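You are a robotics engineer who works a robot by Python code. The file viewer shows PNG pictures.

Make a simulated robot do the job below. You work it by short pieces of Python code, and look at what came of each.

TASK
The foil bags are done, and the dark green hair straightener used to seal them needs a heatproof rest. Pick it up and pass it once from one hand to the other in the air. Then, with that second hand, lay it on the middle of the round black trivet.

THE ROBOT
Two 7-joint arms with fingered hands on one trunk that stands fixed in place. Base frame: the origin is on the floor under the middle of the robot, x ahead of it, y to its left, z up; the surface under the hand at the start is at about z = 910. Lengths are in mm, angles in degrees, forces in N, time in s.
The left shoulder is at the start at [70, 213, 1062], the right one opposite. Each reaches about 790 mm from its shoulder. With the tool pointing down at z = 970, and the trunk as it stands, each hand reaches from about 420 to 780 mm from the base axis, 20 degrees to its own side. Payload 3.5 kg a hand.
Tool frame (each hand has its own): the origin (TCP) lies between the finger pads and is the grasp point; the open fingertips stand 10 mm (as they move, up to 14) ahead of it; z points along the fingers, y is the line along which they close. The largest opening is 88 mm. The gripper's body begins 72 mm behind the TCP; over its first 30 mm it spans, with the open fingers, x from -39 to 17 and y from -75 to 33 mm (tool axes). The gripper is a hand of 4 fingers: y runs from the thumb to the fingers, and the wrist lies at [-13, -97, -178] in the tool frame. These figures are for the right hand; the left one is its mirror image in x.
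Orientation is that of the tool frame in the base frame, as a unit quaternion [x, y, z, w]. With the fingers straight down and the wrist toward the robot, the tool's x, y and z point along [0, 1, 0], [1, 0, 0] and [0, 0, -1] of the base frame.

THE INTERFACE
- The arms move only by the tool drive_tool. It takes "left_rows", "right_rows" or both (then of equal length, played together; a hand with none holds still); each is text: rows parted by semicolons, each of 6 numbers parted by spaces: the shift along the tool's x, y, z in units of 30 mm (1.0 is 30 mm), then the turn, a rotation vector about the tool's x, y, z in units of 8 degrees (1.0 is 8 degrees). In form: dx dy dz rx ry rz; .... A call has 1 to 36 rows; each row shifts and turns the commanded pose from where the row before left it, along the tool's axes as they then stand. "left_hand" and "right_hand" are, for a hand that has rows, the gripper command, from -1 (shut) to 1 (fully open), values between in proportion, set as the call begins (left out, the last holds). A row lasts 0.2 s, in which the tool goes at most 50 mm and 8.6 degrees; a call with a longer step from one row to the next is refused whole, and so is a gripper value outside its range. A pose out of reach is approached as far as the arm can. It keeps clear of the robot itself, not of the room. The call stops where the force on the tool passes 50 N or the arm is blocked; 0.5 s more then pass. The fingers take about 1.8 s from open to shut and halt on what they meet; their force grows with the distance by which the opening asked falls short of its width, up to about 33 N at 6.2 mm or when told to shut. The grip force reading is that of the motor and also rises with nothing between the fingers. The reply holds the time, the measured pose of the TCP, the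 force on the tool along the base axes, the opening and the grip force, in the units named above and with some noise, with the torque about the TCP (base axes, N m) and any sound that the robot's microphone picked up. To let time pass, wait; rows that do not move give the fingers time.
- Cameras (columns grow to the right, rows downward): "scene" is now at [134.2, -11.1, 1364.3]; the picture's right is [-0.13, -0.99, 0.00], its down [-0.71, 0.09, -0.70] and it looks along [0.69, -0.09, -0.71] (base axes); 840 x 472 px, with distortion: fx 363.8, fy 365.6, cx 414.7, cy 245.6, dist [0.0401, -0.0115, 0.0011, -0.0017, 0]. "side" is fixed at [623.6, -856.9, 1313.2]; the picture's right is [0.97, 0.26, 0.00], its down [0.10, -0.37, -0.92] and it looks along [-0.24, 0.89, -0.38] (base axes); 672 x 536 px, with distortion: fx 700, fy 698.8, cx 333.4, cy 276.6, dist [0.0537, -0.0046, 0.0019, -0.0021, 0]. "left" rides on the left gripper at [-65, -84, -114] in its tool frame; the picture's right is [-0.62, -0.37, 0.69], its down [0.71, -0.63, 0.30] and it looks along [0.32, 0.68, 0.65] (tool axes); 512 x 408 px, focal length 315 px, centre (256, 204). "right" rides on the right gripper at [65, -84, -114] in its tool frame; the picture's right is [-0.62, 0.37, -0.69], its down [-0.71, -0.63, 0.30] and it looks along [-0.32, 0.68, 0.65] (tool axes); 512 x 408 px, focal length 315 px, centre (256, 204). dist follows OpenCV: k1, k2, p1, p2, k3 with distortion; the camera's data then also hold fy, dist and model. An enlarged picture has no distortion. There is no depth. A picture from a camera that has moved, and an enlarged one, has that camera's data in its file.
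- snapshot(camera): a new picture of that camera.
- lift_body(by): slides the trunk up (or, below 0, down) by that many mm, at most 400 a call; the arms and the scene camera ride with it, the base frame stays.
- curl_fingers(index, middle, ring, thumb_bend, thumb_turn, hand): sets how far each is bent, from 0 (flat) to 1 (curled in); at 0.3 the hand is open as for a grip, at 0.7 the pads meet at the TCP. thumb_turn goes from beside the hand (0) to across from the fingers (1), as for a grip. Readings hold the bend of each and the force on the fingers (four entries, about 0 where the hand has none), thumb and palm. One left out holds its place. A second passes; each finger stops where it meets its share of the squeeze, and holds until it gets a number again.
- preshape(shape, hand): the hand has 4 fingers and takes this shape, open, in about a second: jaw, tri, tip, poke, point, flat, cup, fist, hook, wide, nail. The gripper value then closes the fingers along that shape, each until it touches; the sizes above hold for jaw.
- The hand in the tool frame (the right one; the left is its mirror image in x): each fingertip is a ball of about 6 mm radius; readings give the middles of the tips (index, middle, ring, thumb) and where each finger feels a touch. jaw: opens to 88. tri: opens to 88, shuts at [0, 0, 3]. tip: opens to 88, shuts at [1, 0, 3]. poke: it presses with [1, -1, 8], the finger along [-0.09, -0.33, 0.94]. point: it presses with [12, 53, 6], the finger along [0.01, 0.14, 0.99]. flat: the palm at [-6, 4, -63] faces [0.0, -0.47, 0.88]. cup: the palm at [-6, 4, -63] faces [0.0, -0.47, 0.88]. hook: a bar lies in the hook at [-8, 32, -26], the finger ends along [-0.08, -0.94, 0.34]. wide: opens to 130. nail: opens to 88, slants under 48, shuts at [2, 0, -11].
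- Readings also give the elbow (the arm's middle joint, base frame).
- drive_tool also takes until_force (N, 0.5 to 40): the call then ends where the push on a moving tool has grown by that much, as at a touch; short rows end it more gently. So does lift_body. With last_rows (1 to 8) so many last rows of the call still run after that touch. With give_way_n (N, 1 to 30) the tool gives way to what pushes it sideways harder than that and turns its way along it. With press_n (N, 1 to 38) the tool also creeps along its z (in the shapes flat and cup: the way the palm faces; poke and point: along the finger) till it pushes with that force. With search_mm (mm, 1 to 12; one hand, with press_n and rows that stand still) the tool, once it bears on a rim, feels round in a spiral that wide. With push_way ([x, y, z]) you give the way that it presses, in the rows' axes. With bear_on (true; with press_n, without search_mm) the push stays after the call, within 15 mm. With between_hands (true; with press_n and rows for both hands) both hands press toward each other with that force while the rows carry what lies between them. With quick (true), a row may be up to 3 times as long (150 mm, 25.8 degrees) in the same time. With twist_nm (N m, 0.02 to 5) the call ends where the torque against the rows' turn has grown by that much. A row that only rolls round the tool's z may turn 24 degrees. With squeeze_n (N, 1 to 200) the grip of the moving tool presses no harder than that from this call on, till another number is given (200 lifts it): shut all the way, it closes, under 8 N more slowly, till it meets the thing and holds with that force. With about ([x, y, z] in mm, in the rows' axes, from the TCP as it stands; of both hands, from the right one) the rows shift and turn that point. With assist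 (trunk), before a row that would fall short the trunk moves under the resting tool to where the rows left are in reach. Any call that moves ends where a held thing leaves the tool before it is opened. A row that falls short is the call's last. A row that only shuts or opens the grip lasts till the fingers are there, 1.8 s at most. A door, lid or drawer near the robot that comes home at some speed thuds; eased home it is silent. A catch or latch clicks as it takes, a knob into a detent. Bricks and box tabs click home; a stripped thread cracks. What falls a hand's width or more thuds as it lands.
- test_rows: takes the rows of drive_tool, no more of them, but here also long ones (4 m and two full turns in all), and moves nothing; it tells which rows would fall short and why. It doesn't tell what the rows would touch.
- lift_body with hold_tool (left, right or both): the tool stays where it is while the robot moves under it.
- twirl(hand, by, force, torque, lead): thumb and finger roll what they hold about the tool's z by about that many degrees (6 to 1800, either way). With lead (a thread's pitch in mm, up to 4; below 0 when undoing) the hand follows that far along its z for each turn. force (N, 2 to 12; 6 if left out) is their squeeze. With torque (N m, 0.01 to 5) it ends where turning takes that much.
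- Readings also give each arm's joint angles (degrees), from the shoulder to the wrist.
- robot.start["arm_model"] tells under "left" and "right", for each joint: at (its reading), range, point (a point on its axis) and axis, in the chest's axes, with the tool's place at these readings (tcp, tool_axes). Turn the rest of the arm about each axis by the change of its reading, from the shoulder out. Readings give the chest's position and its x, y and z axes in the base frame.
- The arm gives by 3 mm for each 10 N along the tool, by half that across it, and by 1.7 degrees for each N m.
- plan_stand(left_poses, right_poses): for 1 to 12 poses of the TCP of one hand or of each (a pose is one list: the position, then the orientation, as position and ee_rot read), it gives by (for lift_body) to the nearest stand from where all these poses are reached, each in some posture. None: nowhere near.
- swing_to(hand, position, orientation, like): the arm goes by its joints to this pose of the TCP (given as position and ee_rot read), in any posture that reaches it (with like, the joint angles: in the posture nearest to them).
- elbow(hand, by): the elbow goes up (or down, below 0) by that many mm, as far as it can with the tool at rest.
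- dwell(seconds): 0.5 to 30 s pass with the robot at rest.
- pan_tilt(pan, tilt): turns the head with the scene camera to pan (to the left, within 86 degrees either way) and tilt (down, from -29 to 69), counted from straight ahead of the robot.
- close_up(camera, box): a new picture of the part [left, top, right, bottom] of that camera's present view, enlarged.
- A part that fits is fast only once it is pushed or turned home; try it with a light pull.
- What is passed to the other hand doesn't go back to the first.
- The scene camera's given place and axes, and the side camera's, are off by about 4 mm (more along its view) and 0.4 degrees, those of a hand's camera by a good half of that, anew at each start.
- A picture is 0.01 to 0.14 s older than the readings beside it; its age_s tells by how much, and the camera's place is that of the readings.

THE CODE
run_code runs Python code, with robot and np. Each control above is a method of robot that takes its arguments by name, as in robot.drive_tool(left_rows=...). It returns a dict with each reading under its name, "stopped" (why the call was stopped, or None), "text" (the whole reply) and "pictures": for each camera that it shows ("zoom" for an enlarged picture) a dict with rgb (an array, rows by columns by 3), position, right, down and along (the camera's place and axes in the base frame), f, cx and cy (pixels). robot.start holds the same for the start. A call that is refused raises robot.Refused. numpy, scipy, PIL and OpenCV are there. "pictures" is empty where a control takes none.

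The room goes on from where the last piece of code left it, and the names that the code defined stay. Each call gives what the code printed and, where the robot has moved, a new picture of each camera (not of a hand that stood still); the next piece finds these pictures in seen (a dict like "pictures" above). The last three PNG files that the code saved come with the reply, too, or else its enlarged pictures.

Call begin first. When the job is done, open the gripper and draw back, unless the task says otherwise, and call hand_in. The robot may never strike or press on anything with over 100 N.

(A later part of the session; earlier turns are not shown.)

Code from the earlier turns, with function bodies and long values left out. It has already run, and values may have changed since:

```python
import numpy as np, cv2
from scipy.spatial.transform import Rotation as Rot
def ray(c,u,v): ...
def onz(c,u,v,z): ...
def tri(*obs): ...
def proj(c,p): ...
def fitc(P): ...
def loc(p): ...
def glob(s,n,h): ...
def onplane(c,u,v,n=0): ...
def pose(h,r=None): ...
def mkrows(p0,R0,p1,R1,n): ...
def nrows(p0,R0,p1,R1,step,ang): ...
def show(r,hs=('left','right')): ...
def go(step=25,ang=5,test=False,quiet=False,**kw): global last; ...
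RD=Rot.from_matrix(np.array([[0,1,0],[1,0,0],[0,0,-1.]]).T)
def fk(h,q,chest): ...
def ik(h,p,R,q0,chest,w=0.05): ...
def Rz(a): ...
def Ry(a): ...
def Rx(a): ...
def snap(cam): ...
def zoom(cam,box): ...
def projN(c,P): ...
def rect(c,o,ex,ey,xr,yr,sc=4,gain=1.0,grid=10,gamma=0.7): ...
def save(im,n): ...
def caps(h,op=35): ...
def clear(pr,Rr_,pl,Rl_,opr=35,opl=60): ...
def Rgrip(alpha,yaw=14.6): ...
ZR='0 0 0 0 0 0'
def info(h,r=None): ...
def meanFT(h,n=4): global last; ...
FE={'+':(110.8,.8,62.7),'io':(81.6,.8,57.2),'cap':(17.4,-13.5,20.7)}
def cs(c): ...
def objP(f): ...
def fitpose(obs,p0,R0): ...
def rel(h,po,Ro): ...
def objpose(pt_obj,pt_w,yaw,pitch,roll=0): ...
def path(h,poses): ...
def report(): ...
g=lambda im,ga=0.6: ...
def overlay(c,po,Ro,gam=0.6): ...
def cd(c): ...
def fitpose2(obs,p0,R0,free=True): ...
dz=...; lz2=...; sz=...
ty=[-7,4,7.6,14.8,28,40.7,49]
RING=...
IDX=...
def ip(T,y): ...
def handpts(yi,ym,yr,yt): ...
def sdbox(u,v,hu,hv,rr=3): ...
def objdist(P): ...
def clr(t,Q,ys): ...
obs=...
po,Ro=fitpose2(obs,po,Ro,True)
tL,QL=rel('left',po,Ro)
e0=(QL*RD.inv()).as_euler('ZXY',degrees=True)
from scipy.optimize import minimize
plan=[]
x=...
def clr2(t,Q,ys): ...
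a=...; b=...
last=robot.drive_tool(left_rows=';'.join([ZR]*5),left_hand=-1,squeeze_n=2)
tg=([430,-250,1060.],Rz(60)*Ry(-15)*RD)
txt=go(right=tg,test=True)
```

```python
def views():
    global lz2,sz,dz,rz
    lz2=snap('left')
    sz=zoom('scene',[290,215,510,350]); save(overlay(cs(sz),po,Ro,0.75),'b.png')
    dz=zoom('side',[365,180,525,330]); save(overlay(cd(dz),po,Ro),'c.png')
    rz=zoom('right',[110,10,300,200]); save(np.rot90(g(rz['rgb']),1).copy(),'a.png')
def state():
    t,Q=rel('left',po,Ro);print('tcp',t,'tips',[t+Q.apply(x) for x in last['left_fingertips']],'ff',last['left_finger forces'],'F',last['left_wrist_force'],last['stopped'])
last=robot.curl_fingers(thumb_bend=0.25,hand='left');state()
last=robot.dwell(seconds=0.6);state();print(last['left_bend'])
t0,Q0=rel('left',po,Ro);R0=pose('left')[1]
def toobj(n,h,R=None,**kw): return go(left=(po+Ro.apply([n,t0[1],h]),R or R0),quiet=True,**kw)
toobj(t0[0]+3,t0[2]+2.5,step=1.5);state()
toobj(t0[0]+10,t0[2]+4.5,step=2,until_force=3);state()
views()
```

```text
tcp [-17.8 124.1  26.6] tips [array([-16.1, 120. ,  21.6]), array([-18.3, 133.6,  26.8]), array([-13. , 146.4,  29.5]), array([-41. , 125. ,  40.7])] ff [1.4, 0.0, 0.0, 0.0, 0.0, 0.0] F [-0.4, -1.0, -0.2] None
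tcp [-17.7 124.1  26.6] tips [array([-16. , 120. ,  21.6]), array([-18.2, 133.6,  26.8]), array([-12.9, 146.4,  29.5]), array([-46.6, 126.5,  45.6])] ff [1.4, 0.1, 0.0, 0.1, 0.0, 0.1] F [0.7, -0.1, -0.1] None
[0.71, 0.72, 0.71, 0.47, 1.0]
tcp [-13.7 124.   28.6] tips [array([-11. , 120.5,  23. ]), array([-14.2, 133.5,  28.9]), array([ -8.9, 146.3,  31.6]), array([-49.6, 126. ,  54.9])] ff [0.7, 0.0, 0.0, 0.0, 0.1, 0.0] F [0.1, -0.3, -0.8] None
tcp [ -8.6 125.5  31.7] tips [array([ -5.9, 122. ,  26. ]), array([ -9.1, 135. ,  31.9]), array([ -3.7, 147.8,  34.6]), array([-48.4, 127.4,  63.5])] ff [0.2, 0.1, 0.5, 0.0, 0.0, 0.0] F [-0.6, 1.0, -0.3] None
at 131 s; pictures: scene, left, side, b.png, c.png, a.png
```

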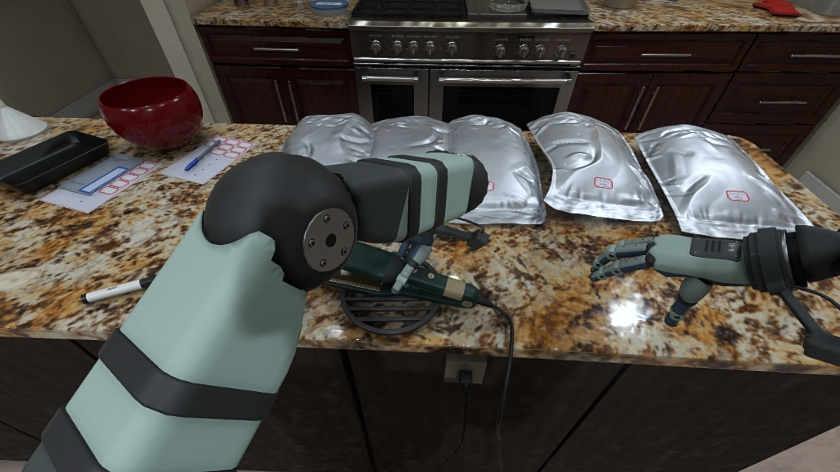

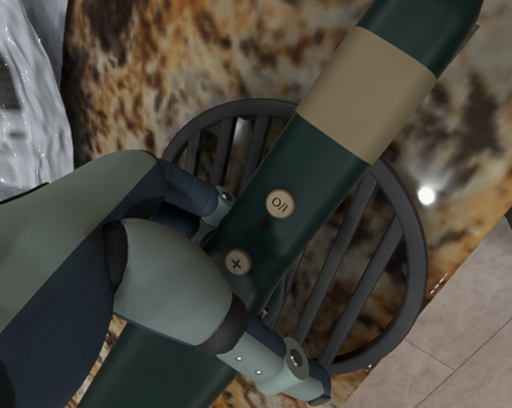

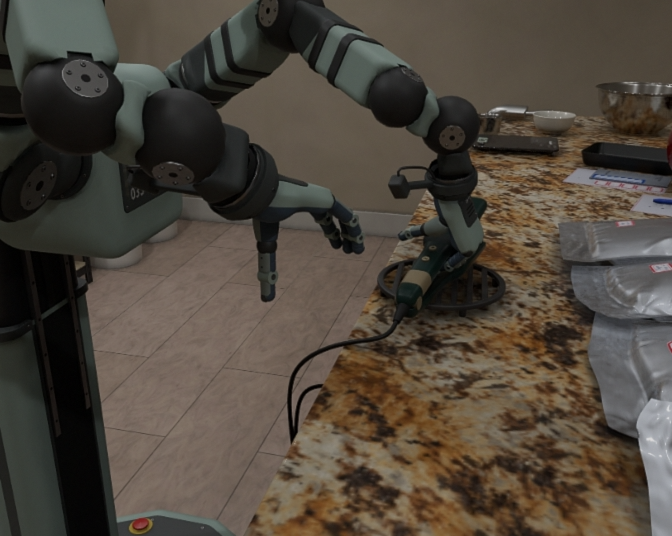

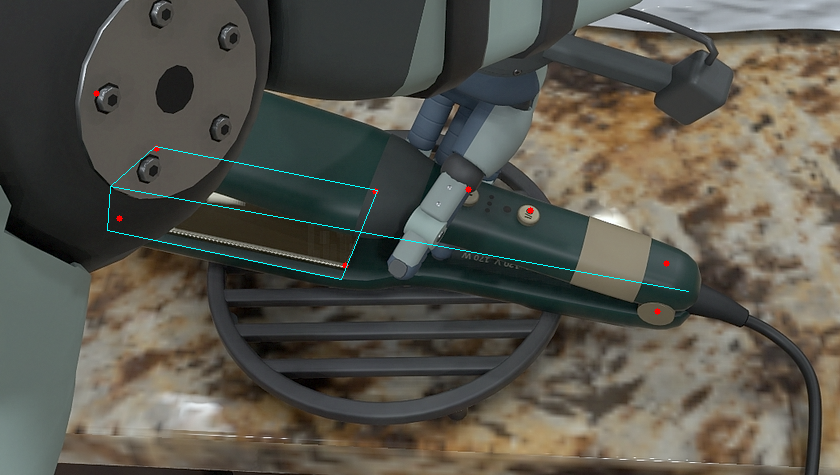

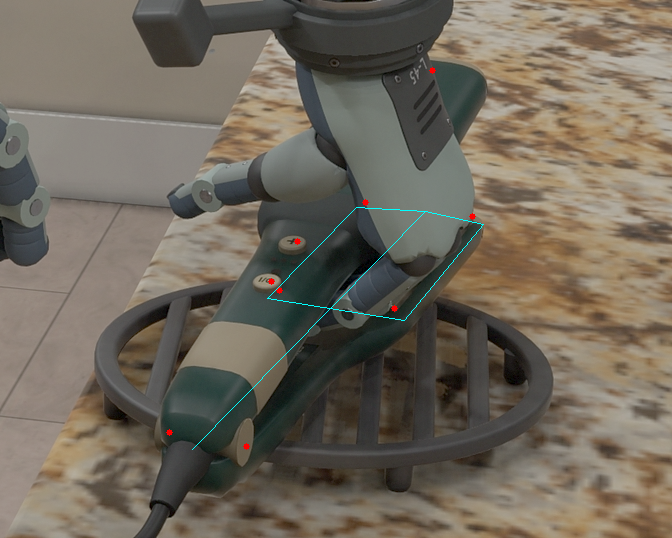

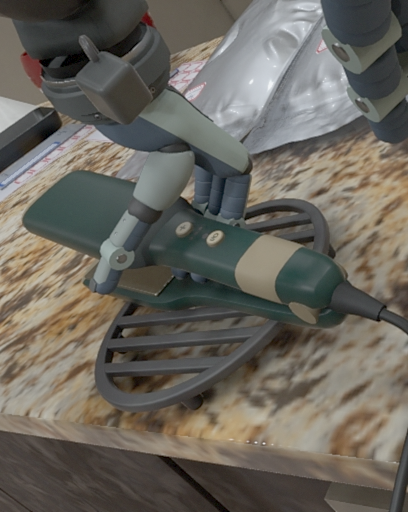

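```python
toobj(3,33,step=2,until_force=3);state()
toobj(7,35,step=2);state()
last=robot.curl_fingers(index=0.66,middle=0.66,ring=0.66,hand='left');state()
toobj(9,40,step=2);state()
last=robot.curl_fingers(index=0.58,middle=0.58,ring=0.56,hand='left');state()
views()
```

```text
tcp [  1.2 123.2  31.5] tips [array([  3.9, 119.7,  25.9]), array([  0.7, 132.8,  31.8]), array([  6. , 145.6,  34.4]), array([-35.9, 125.1,  60.1])] ff [0.0, 0.0, 0.0, 0.0, 0.0, 0.1] F [-0.5, 0.4, -0.7] None
tcp [  1.2 123.2  31.4] tips [array([  3.9, 119.7,  25.8]), array([  0.8, 132.8,  31.7]), array([  6. , 145.5,  34.4]), array([-35.2, 125.2,  58.8])] ff [0.1, 0.0, 0.0, 0.0, 0.0, 0.1] F [-0.1, -0.4, 0.9] None
tcp [  1.2 123.2  31.5] tips [array([  6.3, 119.7,  22.5]), array([  1.7, 133.4,  30.4]), array([  8.5, 144.9,  34.1]), array([-35.6, 126.3,  60.4])] ff [0.0, 0.1, 0.1, 0.0, 0.0, 0.0] F [0.3, 0.9, 0.7] None
tcp [  1.2 123.2  31.5] tips [array([  7. , 119.4,  22.6]), array([  6. , 133.5,  27.6]), array([ 12.1, 146.4,  29.8]), array([-35.6, 126.3,  60.4])] ff [0.1, 0.0, 0.1, 0.0, 0.0, 0.1] F [-0.4, -0.3, 1.0] None
tcp [  1.1 123.2  31.5] tips [array([  8.4, 121.3,  20.8]), array([  7.7, 133.2,  25.3]), array([ 14.4, 146.6,  27.8]), array([-35.7, 126.2,  60.4])] ff [0.3, 0.0, 0.0, 0.0, 0.1, 0.0] F [-0.2, 0.5, -0.9] None
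at 138 s; pictures: scene, left, side, b.png, c.png, a.png
```

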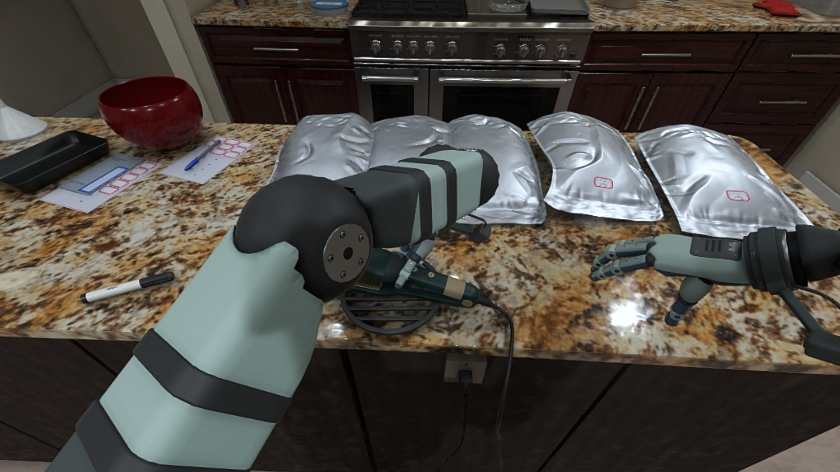

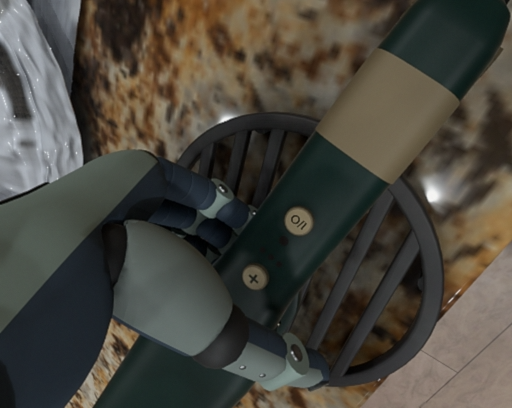

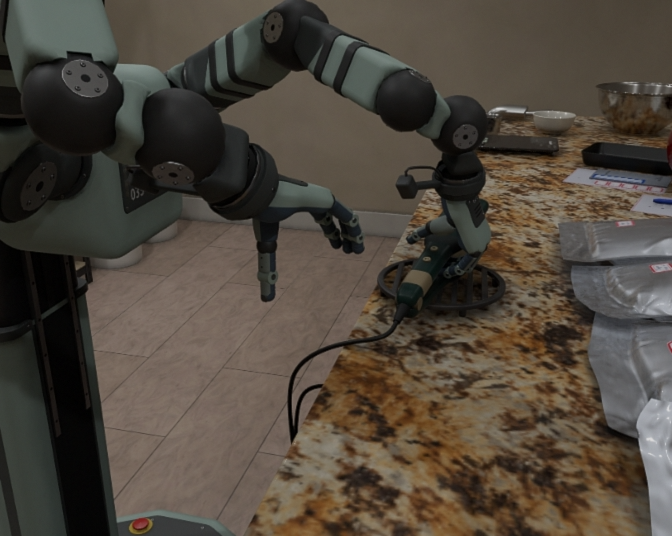

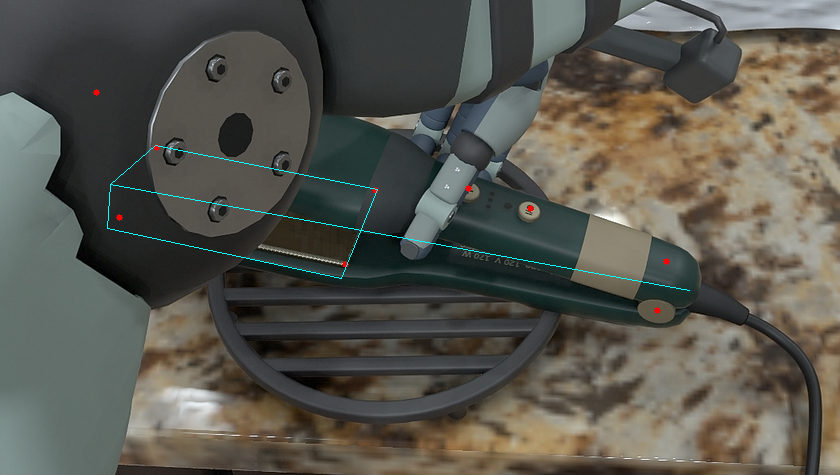

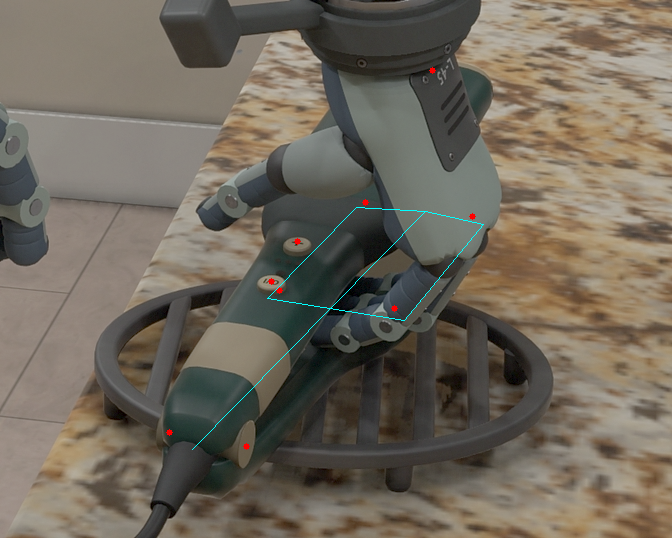

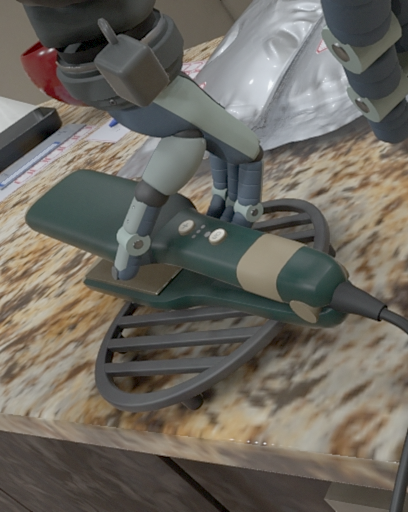

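```python
print(last['text'])
print(go(left=(po+Ro.apply([9,t0[1],40]),R0),test=True,step=2))
for rl in (33,28,20):
    Q=Rot.from_euler('ZXY',[e0[0],e0[1],rl],degrees=True)*RD
    print(rl,go(left=(po+Ro.apply([7,t0[1],38]),Ro*Q),test=True,step=2,ang=2))
```

```text
time: 138.5
left_position: [527.0, 42.1, 961.9]
left_ee_rot: [0.728, 0.593, -0.091, -0.332]
left_wrist_force: [-0.2, 0.5, -0.9]
left_mean force: [-0.04, 0.13, 0.08]
left_moment: [0.01, 0.0, 0.0]
left_opening: 45.0
left_grip_force: 0.0
left_shape: fingers
left_bend: [0.65, 0.67, 0.63, 0.36, 1.0]
left_finger forces: [0.3, 0.0, 0.0, 0.0, 0.1, 0.0]
left_fingertips: [[-3.8, 12.1, 3.3], [8.7, 9.7, 3.4], [23.0, 14.4, 1.0], [6.3, -46.5, 0.6]]
left_joint angles: [121.7, -20.5, 30.2, 54.3, 61.4, -55.6, -38.3]
left_elbow: [315.5, 96.9, 1250.0]
right_position: [431.9, -250.5, 1059.7]
right_ee_rot: [0.257, 0.958, 0.125, 0.034]
right_wrist_force: [0.1, 0.2, 0.1]
right_mean force: [-0.14, 0.03, 0.08]
right_moment: [-0.01, 0.0, 0.02]
right_opening: 85.1
right_grip_force: 0.1
right_shape: jaw
right_bend: [0.32, 0.3, 0.3, 0.3, 0.97]
right_finger forces: [0.0, 0.0, 0.0, 0.1, 0.0, 0.1]
right_fingertips: [[6.3, 48.2, 1.8], [-9.7, 50.3, 3.3], [-23.3, 49.6, 0.6], [0.7, -49.9, 1.2]]
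right_joint angles: [156.7, 11.2, -41.4, 114.7, -71.3, -27.2, -59.0]
right_elbow: [204.2, -289.8, 1385.9]
trunk travel left (down, up): [-694.0, 146.0]
chest position: [2.6, -1.1, 1129.8]
chest axes: [[1.0, 0.0, -0.0032], [0.0, 1.0, 0.0015], [0.0032, -0.0015, 1.0]]
head pan, tilt: [2.9, 45.0]
every row is in reach
left fingertips at the last pose, as now bent (base frame): [[542.0, 37.0, 959.0], [544.0, 50.0, 964.0], [552.0, 62.0, 967.0], [498.0, 50.0, 998.0]]
33 every row is in reach
left fingertips at the last pose, as now bent (base frame): [[541.0, 37.0, 958.0], [543.0, 50.0, 962.0], [551.0, 62.0, 966.0], [494.0, 52.0, 993.0]]
28 every row is in reach
left fingertips at the last pose, as now bent (base frame): [[541.0, 36.0, 959.0], [543.0, 50.0, 963.0], [551.0, 61.0, 967.0], [493.0, 53.0, 989.0]]
20 every row is in reach
left fingertips at the last pose, as now bent (base frame): [[542.0, 36.0, 960.0], [544.0, 49.0, 964.0], [552.0, 61.0, 968.0], [491.0, 55.0, 984.0]]
at 138 s; pictures: scene, side
```

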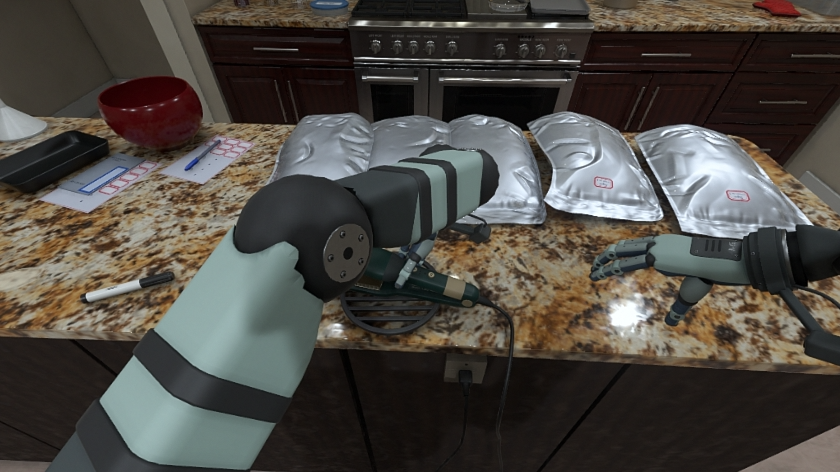

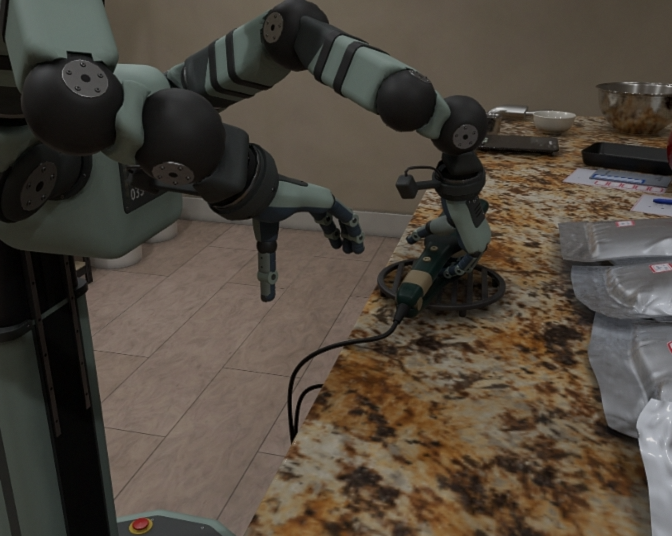

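```python
for rl,n_,h_ in ((38,1.2,31.5),(33,5,37),(33,6,39),(30,5,39),(28,5,38)):
    Q=Rot.from_euler('ZXY',[e0[0],e0[1],rl],degrees=True)*RD
    for y in (12,20):
        a,b,c=clr2(np.array([n_,t0[1],h_]),Q,(y,y-2,y+2,-46.5))
        print(rl,n_,h_,y,'upper f',a[:54].min().round(1),'thumb',a[54:72].min().round(1),'lower',b.min().round(1),'button',c.min().round(1))
Q=Rot.from_euler('ZXY',[e0[0],e0[1],33],degrees=True)*RD
toobj(5,39,Ro*Q,step=2,ang=1.5,until_force=3);state();info('left')
```

```text
38 1.2 31.5 12 upper f 12.5 thumb 6.3 lower -2.7 button 7.9
38 1.2 31.5 20 upper f 17.7 thumb 6.3 lower -5.9 button 7.9
33 5 37 12 upper f 6.8 thumb 8.2 lower 3.6 button 11.7
33 5 37 20 upper f 12.3 thumb 8.2 lower 2.4 button 11.7
33 6 39 12 upper f 4.9 thumb 9.3 lower 5.7 button 12.8
33 6 39 20 upper f 10.8 thumb 9.3 lower 4.6 button 12.8
30 5 39 12 upper f 4.2 thumb 9.8 lower 6.1 button 13.9
30 5 39 20 upper f 9.8 thumb 9.8 lower 5.0 button 13.9
28 5 38 12 upper f 4.7 thumb 9.2 lower 5.4 button 13.7
28 5 38 20 upper f 10.3 thumb 9.2 lower 4.8 button 13.7
tcp [  5.6 124.1  39.2] tips [array([ 19.9, 121.8,  24.1]), array([ 17.6, 135.2,  31.6]), array([ 23.3, 147.3,  33.6]), array([-33.5, 128.2,  64.8])] ff [0.0, 0.0, 0.0, 0.0, 0.1, 0.0] F [-0.3, -0.3, 0.8] None
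left_position [531.5, 42.0, 969.6]
left_ee_rot [0.742, 0.597, -0.065, -0.299]
left_wrist_force [-0.3, -0.3, 0.8]
left_moment [-0.01, -0.01, 0.01]
left_opening 52.0
left_grip_force 0.1
left_bend [0.57, 0.62, 0.58, 0.36, 1.0]
left_finger forces [0.0, 0.0, 0.0, 0.0, 0.1, 0.0]
left_fingertips [[-4.5, 20.0, 4.2], [10.1, 14.7, 2.8], [22.8, 19.0, 1.4], [6.3, -46.5, 0.6]]
left_joint angles [124.9, -15.9, 36.9, 61.6, 60.9, -46.0, -35.4]
left joints allow a turn about the tool's z of [60.0, 0.0]
stopped None []
at 141 s; pictures: scene, left, side
```

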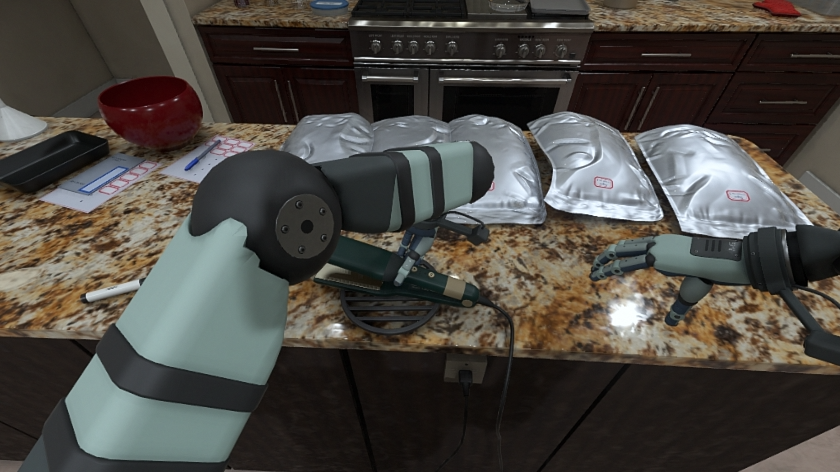

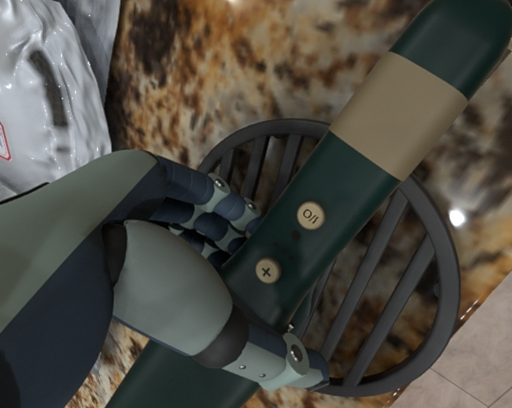

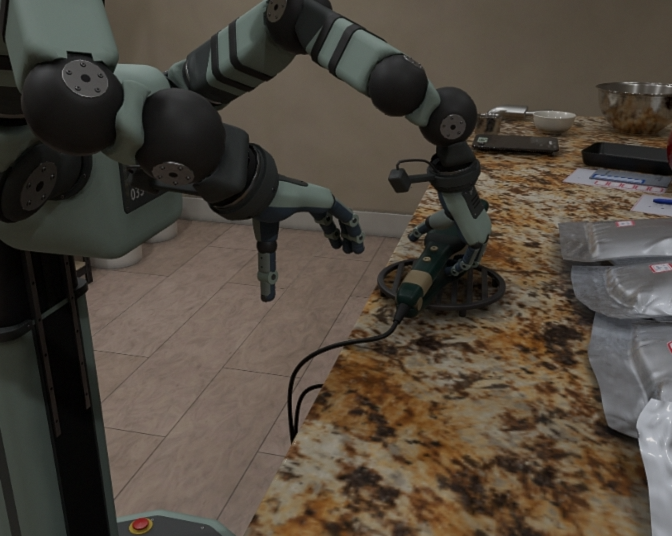

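```python
Q=Rot.from_euler('ZXY',[e0[0],e0[1],20],degrees=True)*RD
for y in (18,30,49):
    a,b,c=clr2(np.array([6,t0[1]-2,40]),Q,(y,y-3,y,-47));print(y,a[:54].min().round(1),a[54:72].min().round(1),b.min().round(1),c.min().round(1))
go(left=(po+Ro.apply([6,t0[1]-2,40]),Ro*Q),step=2,ang=2,until_force=3,quiet=True);state()
last=robot.drive_tool(left_rows=';'.join([ZR]*6),left_hand=1,squeeze_n=200);state()
last=robot.dwell(seconds=0.6);state();print(last['left_opening'])
views()
```

```text
18 4.4 10.6 9.2 16.2
30 15.1 10.6 14.5 16.2
49 31.0 10.6 28.3 16.2
tcp [  4.6 122.6  40.5] tips [array([ 21.7, 119.1,  28.9]), array([ 23.8, 132. ,  33.5]), array([ 27.2, 145.9,  37.7]), array([-38.8, 129.4,  57.1])] ff [0.1, 0.1, 0.0, 0.1, 0.0, 0.0] F [0.2, 0.5, 0.2] None
tcp [  4.7 122.7  40.3] tips [array([ 49.5, 118.3,  22.1]), array([ 51.8, 132.1,  22.1]), array([ 54.1, 144.4,  27.6]), array([-42.6, 123.6,  55.8])] ff [0.0, 0.0, 0.1, 0.0, 0.0, 0.0] F [0.1, -0.2, -0.2] None
tcp [  4.7 122.7  40.3] tips [array([ 49.5, 118.3,  22.1]), array([ 51.8, 132.1,  22.1]), array([ 54.1, 144.4,  27.6]), array([-42.6, 123.6,  55.8])] ff [0.0, 0.0, 0.1, 0.0, 0.1, 0.0] F [0.4, -0.4, 0.2] None
81.6
at 151 s; pictures: scene, left, side, b.png, c.png, a.png
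```

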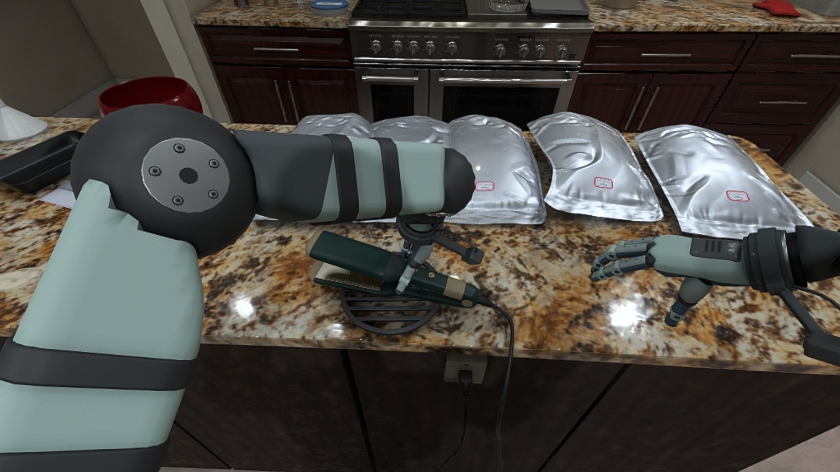

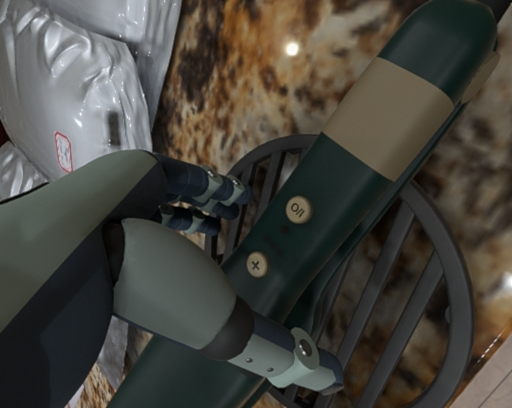

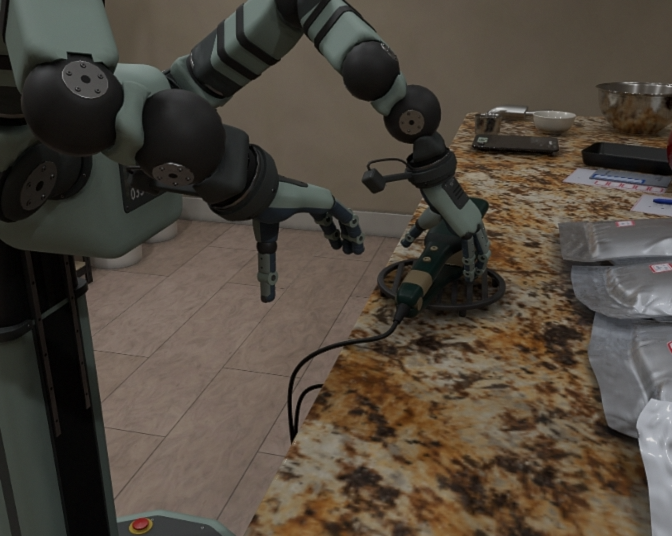

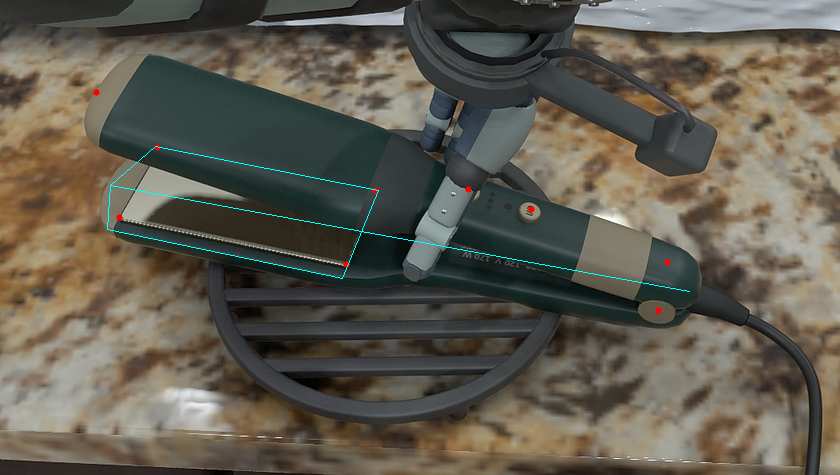

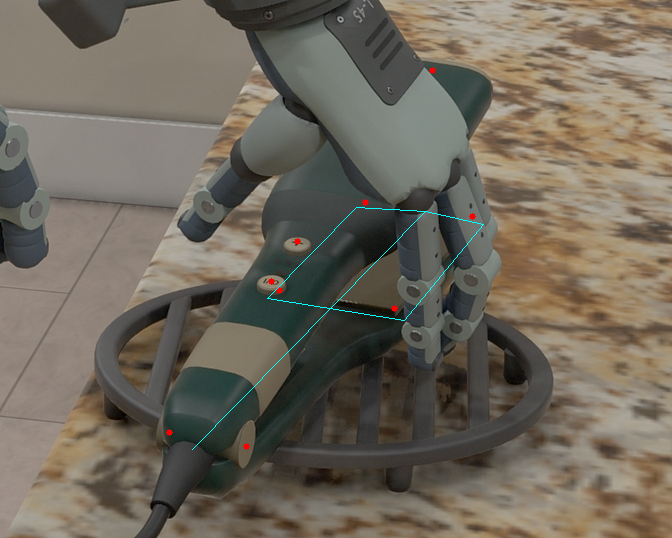

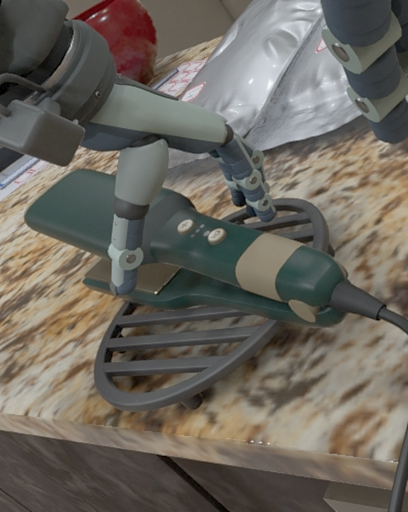

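```python
Q=Rot.from_euler('ZXY',[e0[0],10,10],degrees=True)*RD
tg=(po+Ro.apply([3,120,125]),Ro*Q)
txt=go(left=tg,test=True,step=8,ang=2);print(txt)
r=go(left=tg,step=8,ang=2,until_force=3);state()
if r['stopped'] is None and r['left_position'][2]>1040:
    r=go(left=([500,60,1130.],Rz(-5)*RD),step=15,ang=4)
    tl=([480,290,1160.],RD);tr=([460,-340,1190.],RD)
    print(go(left=tl,right=tr,test=True))
    r=go(left=tl,right=tr,step=20,ang=4)
    last=robot.dwell(seconds=5)
    last=robot.pan_tilt(pan=-7.6,tilt=45.4)
    sz=zoom('scene',[230,195,490,350]); save(g(sz['rgb'],.8),'b.png')
    dz=zoom('side',[365,180,525,330]); save(g(dz['rgb'],.8),'c.png')
```

```text
every row is in reach
left fingertips at the last pose, as now bent (base frame): [[573.0, 20.0, 1044.0], [578.0, 33.0, 1045.0], [582.0, 46.0, 1050.0], [480.0, 50.0, 1062.0]]
t 156.7 stopped None
left [ 526.9   38.3 1053.6] [0.792, 0.598, 0.026, -0.124] F [0.1, 0.6, -0.3] M [0.01, -0.02, 0.01] open 81.6 grip 0.0 ff [0.1, 0.0, 0.1, 0.0, 0.1, 0.0] q [139.6, 3.9, 54.7, 89.9, 57.8, -20.2, -24.7]
tcp [  2.4 120.8 123.3] tips [array([ 49.4, 113.3, 113.2]), array([ 52.3, 127. , 112.5]), array([ 54.2, 139.7, 117.2]), array([-46.7, 124.6, 130.5])] ff [0.1, 0.0, 0.1, 0.0, 0.1, 0.0] F [0.1, 0.6, -0.3] None
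t 158.5 stopped None
left [ 501.3   60.  1130.8] [0.739, 0.674, -0.001, 0.001] F [-0.2, -0.4, 0.0] M [-0.02, 0.01, -0.04] open 81.6 grip 0.1 ff [0.0, 0.0, 0.0, 0.1, 0.1, 0.0] q [149.8, 17.0, 60.4, 102.0, 60.0, -17.1, -9.8]
every row is in reach
left fingertips at the last pose, as now bent (base frame): [[528.0, 284.0, 1158.0], [529.0, 298.0, 1157.0], [529.0, 312.0, 1159.0], [429.0, 289.0, 1159.0]]
right fingertips at the last pose, as now bent (base frame): [[508.0, -334.0, 1188.0], [509.0, -350.0, 1187.0], [509.0, -363.0, 1190.0], [409.0, -340.0, 1189.0]]
t 163.1 stopped None
left [ 480.4  288.7 1159.6] [0.705, 0.709, 0.001, -0.001] F [0.4, 0.2, 0.8] M [0.0, -0.02, 0.01] open 81.6 grip 0.0 ff [0.0, 0.0, 0.0, 0.0, 0.0, 0.1] q [164.6, 46.8, 45.0, 105.3, 68.5, -19.5, -37.6]
right [ 459.  -340.  1189.4] [0.708, 0.707, 0.002, 0.003] F [-0.2, 0.2, 0.3] M [0.01, 0.03, 0.03] open 85.1 grip 0.0 ff [0.0, 0.1, 0.0, 0.1, 0.0, 0.0] q [163.1, -13.4, -57.7, 101.8, -60.5, -29.3, 3.9]
at 170 s; pictures: scene, right, left, side, b.png, c.png
```

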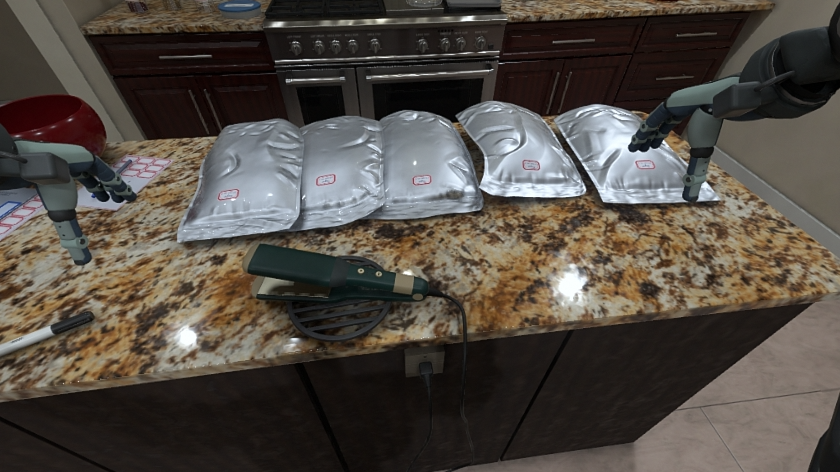

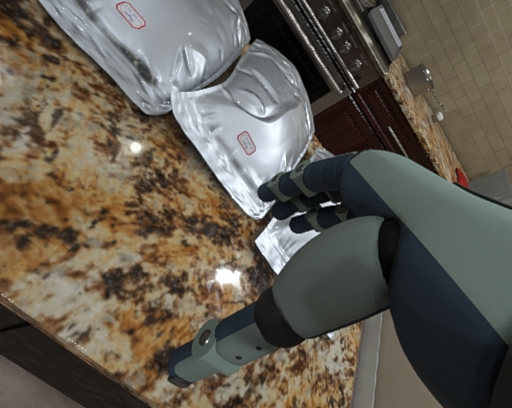

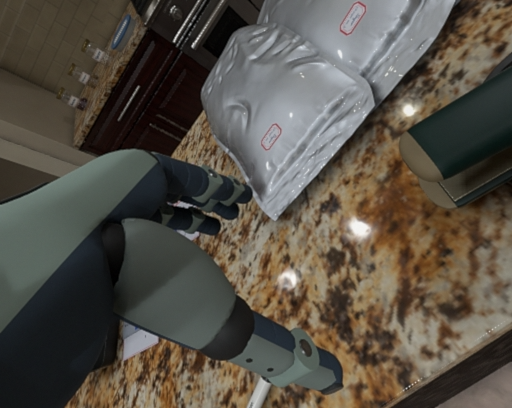

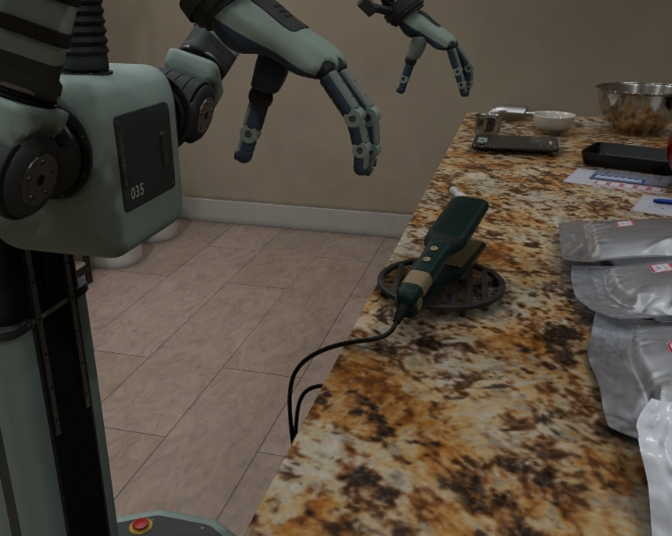

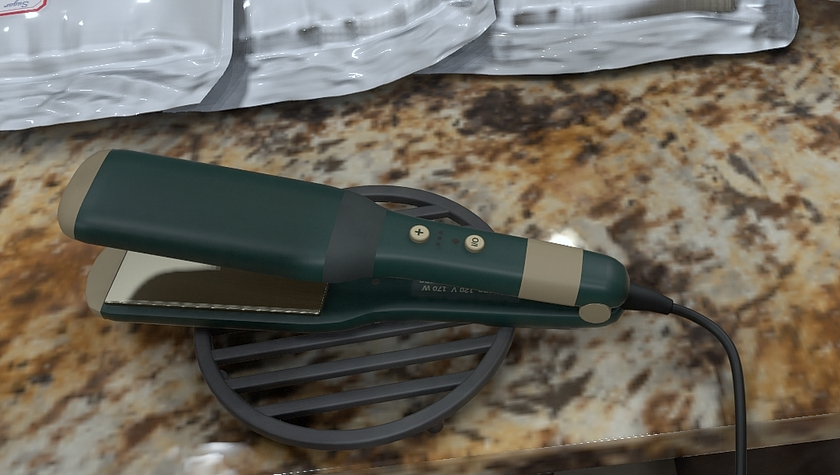

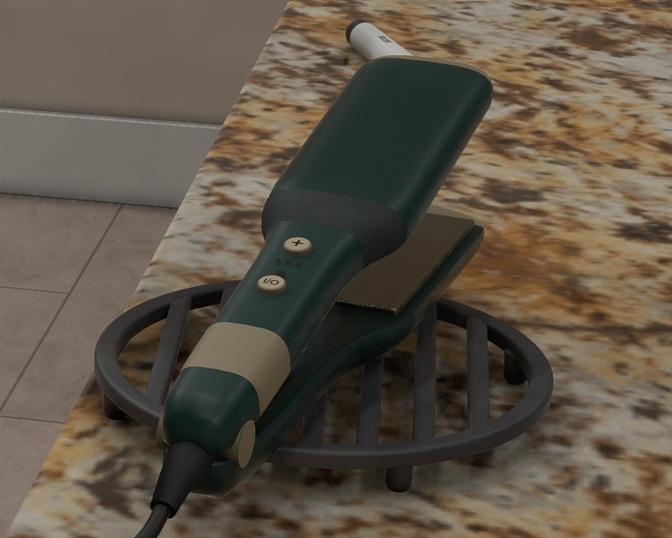

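```python
obs=[(cs(sz),'+',419,232,1),(cs(sz),'io',474,242,1),(cs(sz),'cap',595,313,1),(cs(sz),'c2',320,312,1),(cs(sz),'c1',105,301,1),(cd(dz),'+',297,243,1),(cd(dz),'io',271,282,1),(cd(dz),'cap2',246,443,1),(cd(dz),'c4',396,311,1),(cd(dz),'c3',474,220,1)]
po,Ro=fitpose2(obs,po,Ro);report();mid=po+Ro.apply([.8,150,0]);print('middle',mid)
tc=fitc([onz(cs(sz),u,v,928) for u,v in [(196,340),(210,388),(260,432),(335,449),(420,432),(485,385),(514,330),(480,220),(440,195),(385,185)]]);print('trivet',tc,'offset',np.linalg.norm(mid[:2]-tc[0]))
a=zoom('side',[365,180,525,330])['rgb'].astype(float)
last=robot.dwell(seconds=5)
b=zoom('side',[365,180,525,330])['rgb'].astype(float)
print('shift px',cv2.phaseCorrelate(a[60:480,150:500].mean(2),b[60:480,150:500].mean(2)))
print(last['left_opening'],last['right_opening'])
```

```text
res [0.7 0.3 0.7 0.7 0.4 0.2 0.2 0.7 0.3 0.3 0. ] hinge -0.23380591690575017
[502.6 -78.2 929.3] [-11.3   0.4  -1.1] tip [560.  210.1 937. ]
middle [532.8  68.7 930.2]
trivet (array([531.6,  69.1]), np.float64(90.00327820406125), np.float64(1.0143009727539773)) offset 1.2789064615998789
shift px ((-0.013525916623649437, 0.005984115992845318), 0.9817177196975652)
81.6 85.1
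at 177 s; pictures: scene, side, 248_zoom.png, 250_zoom.png
```

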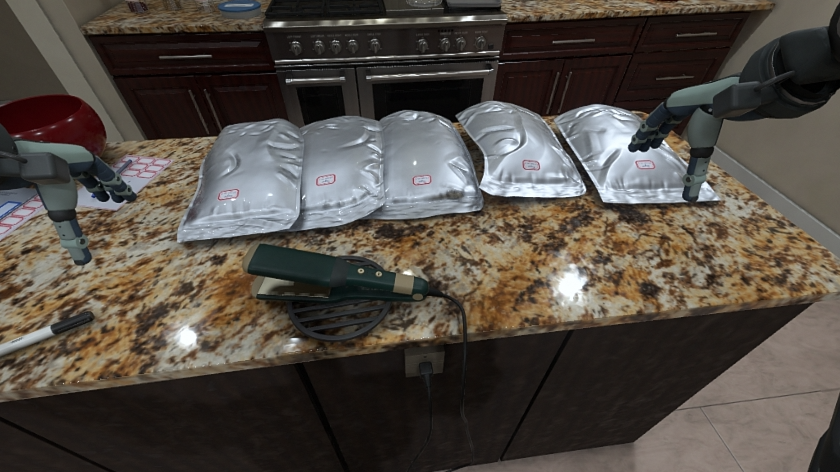

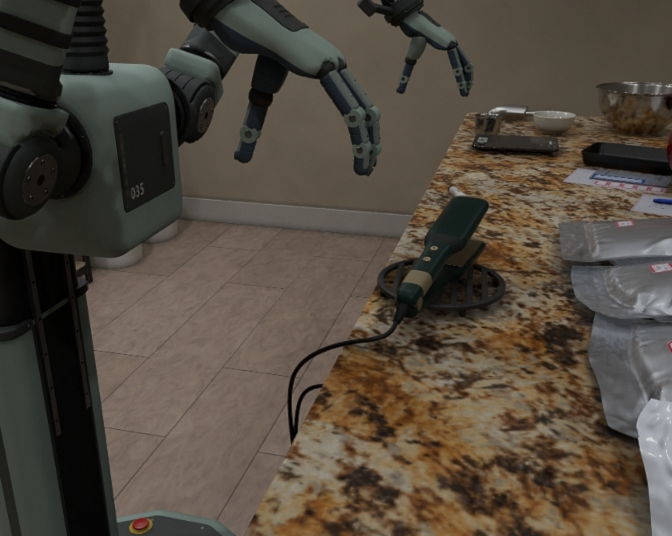

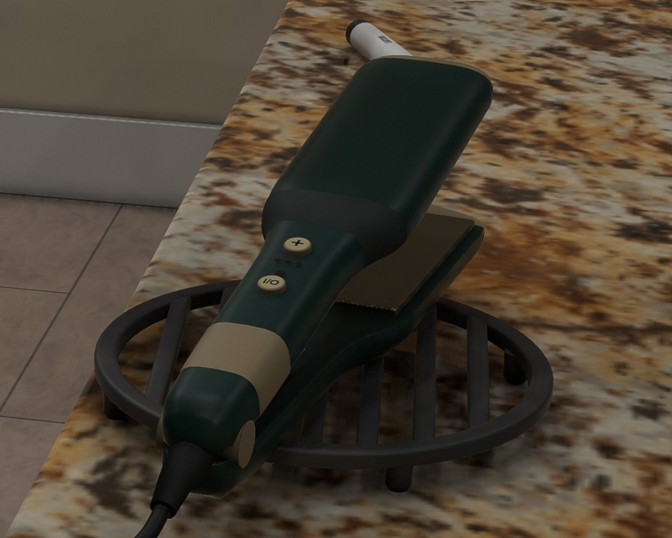

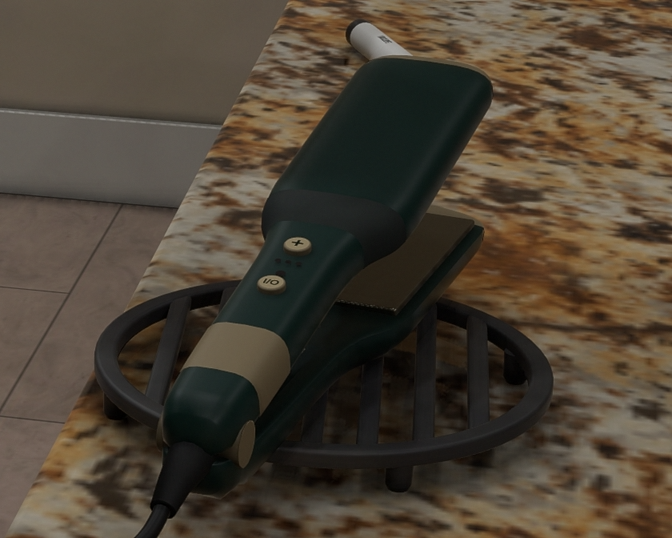

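Request:
hand_in()

```text
Handed in.
```

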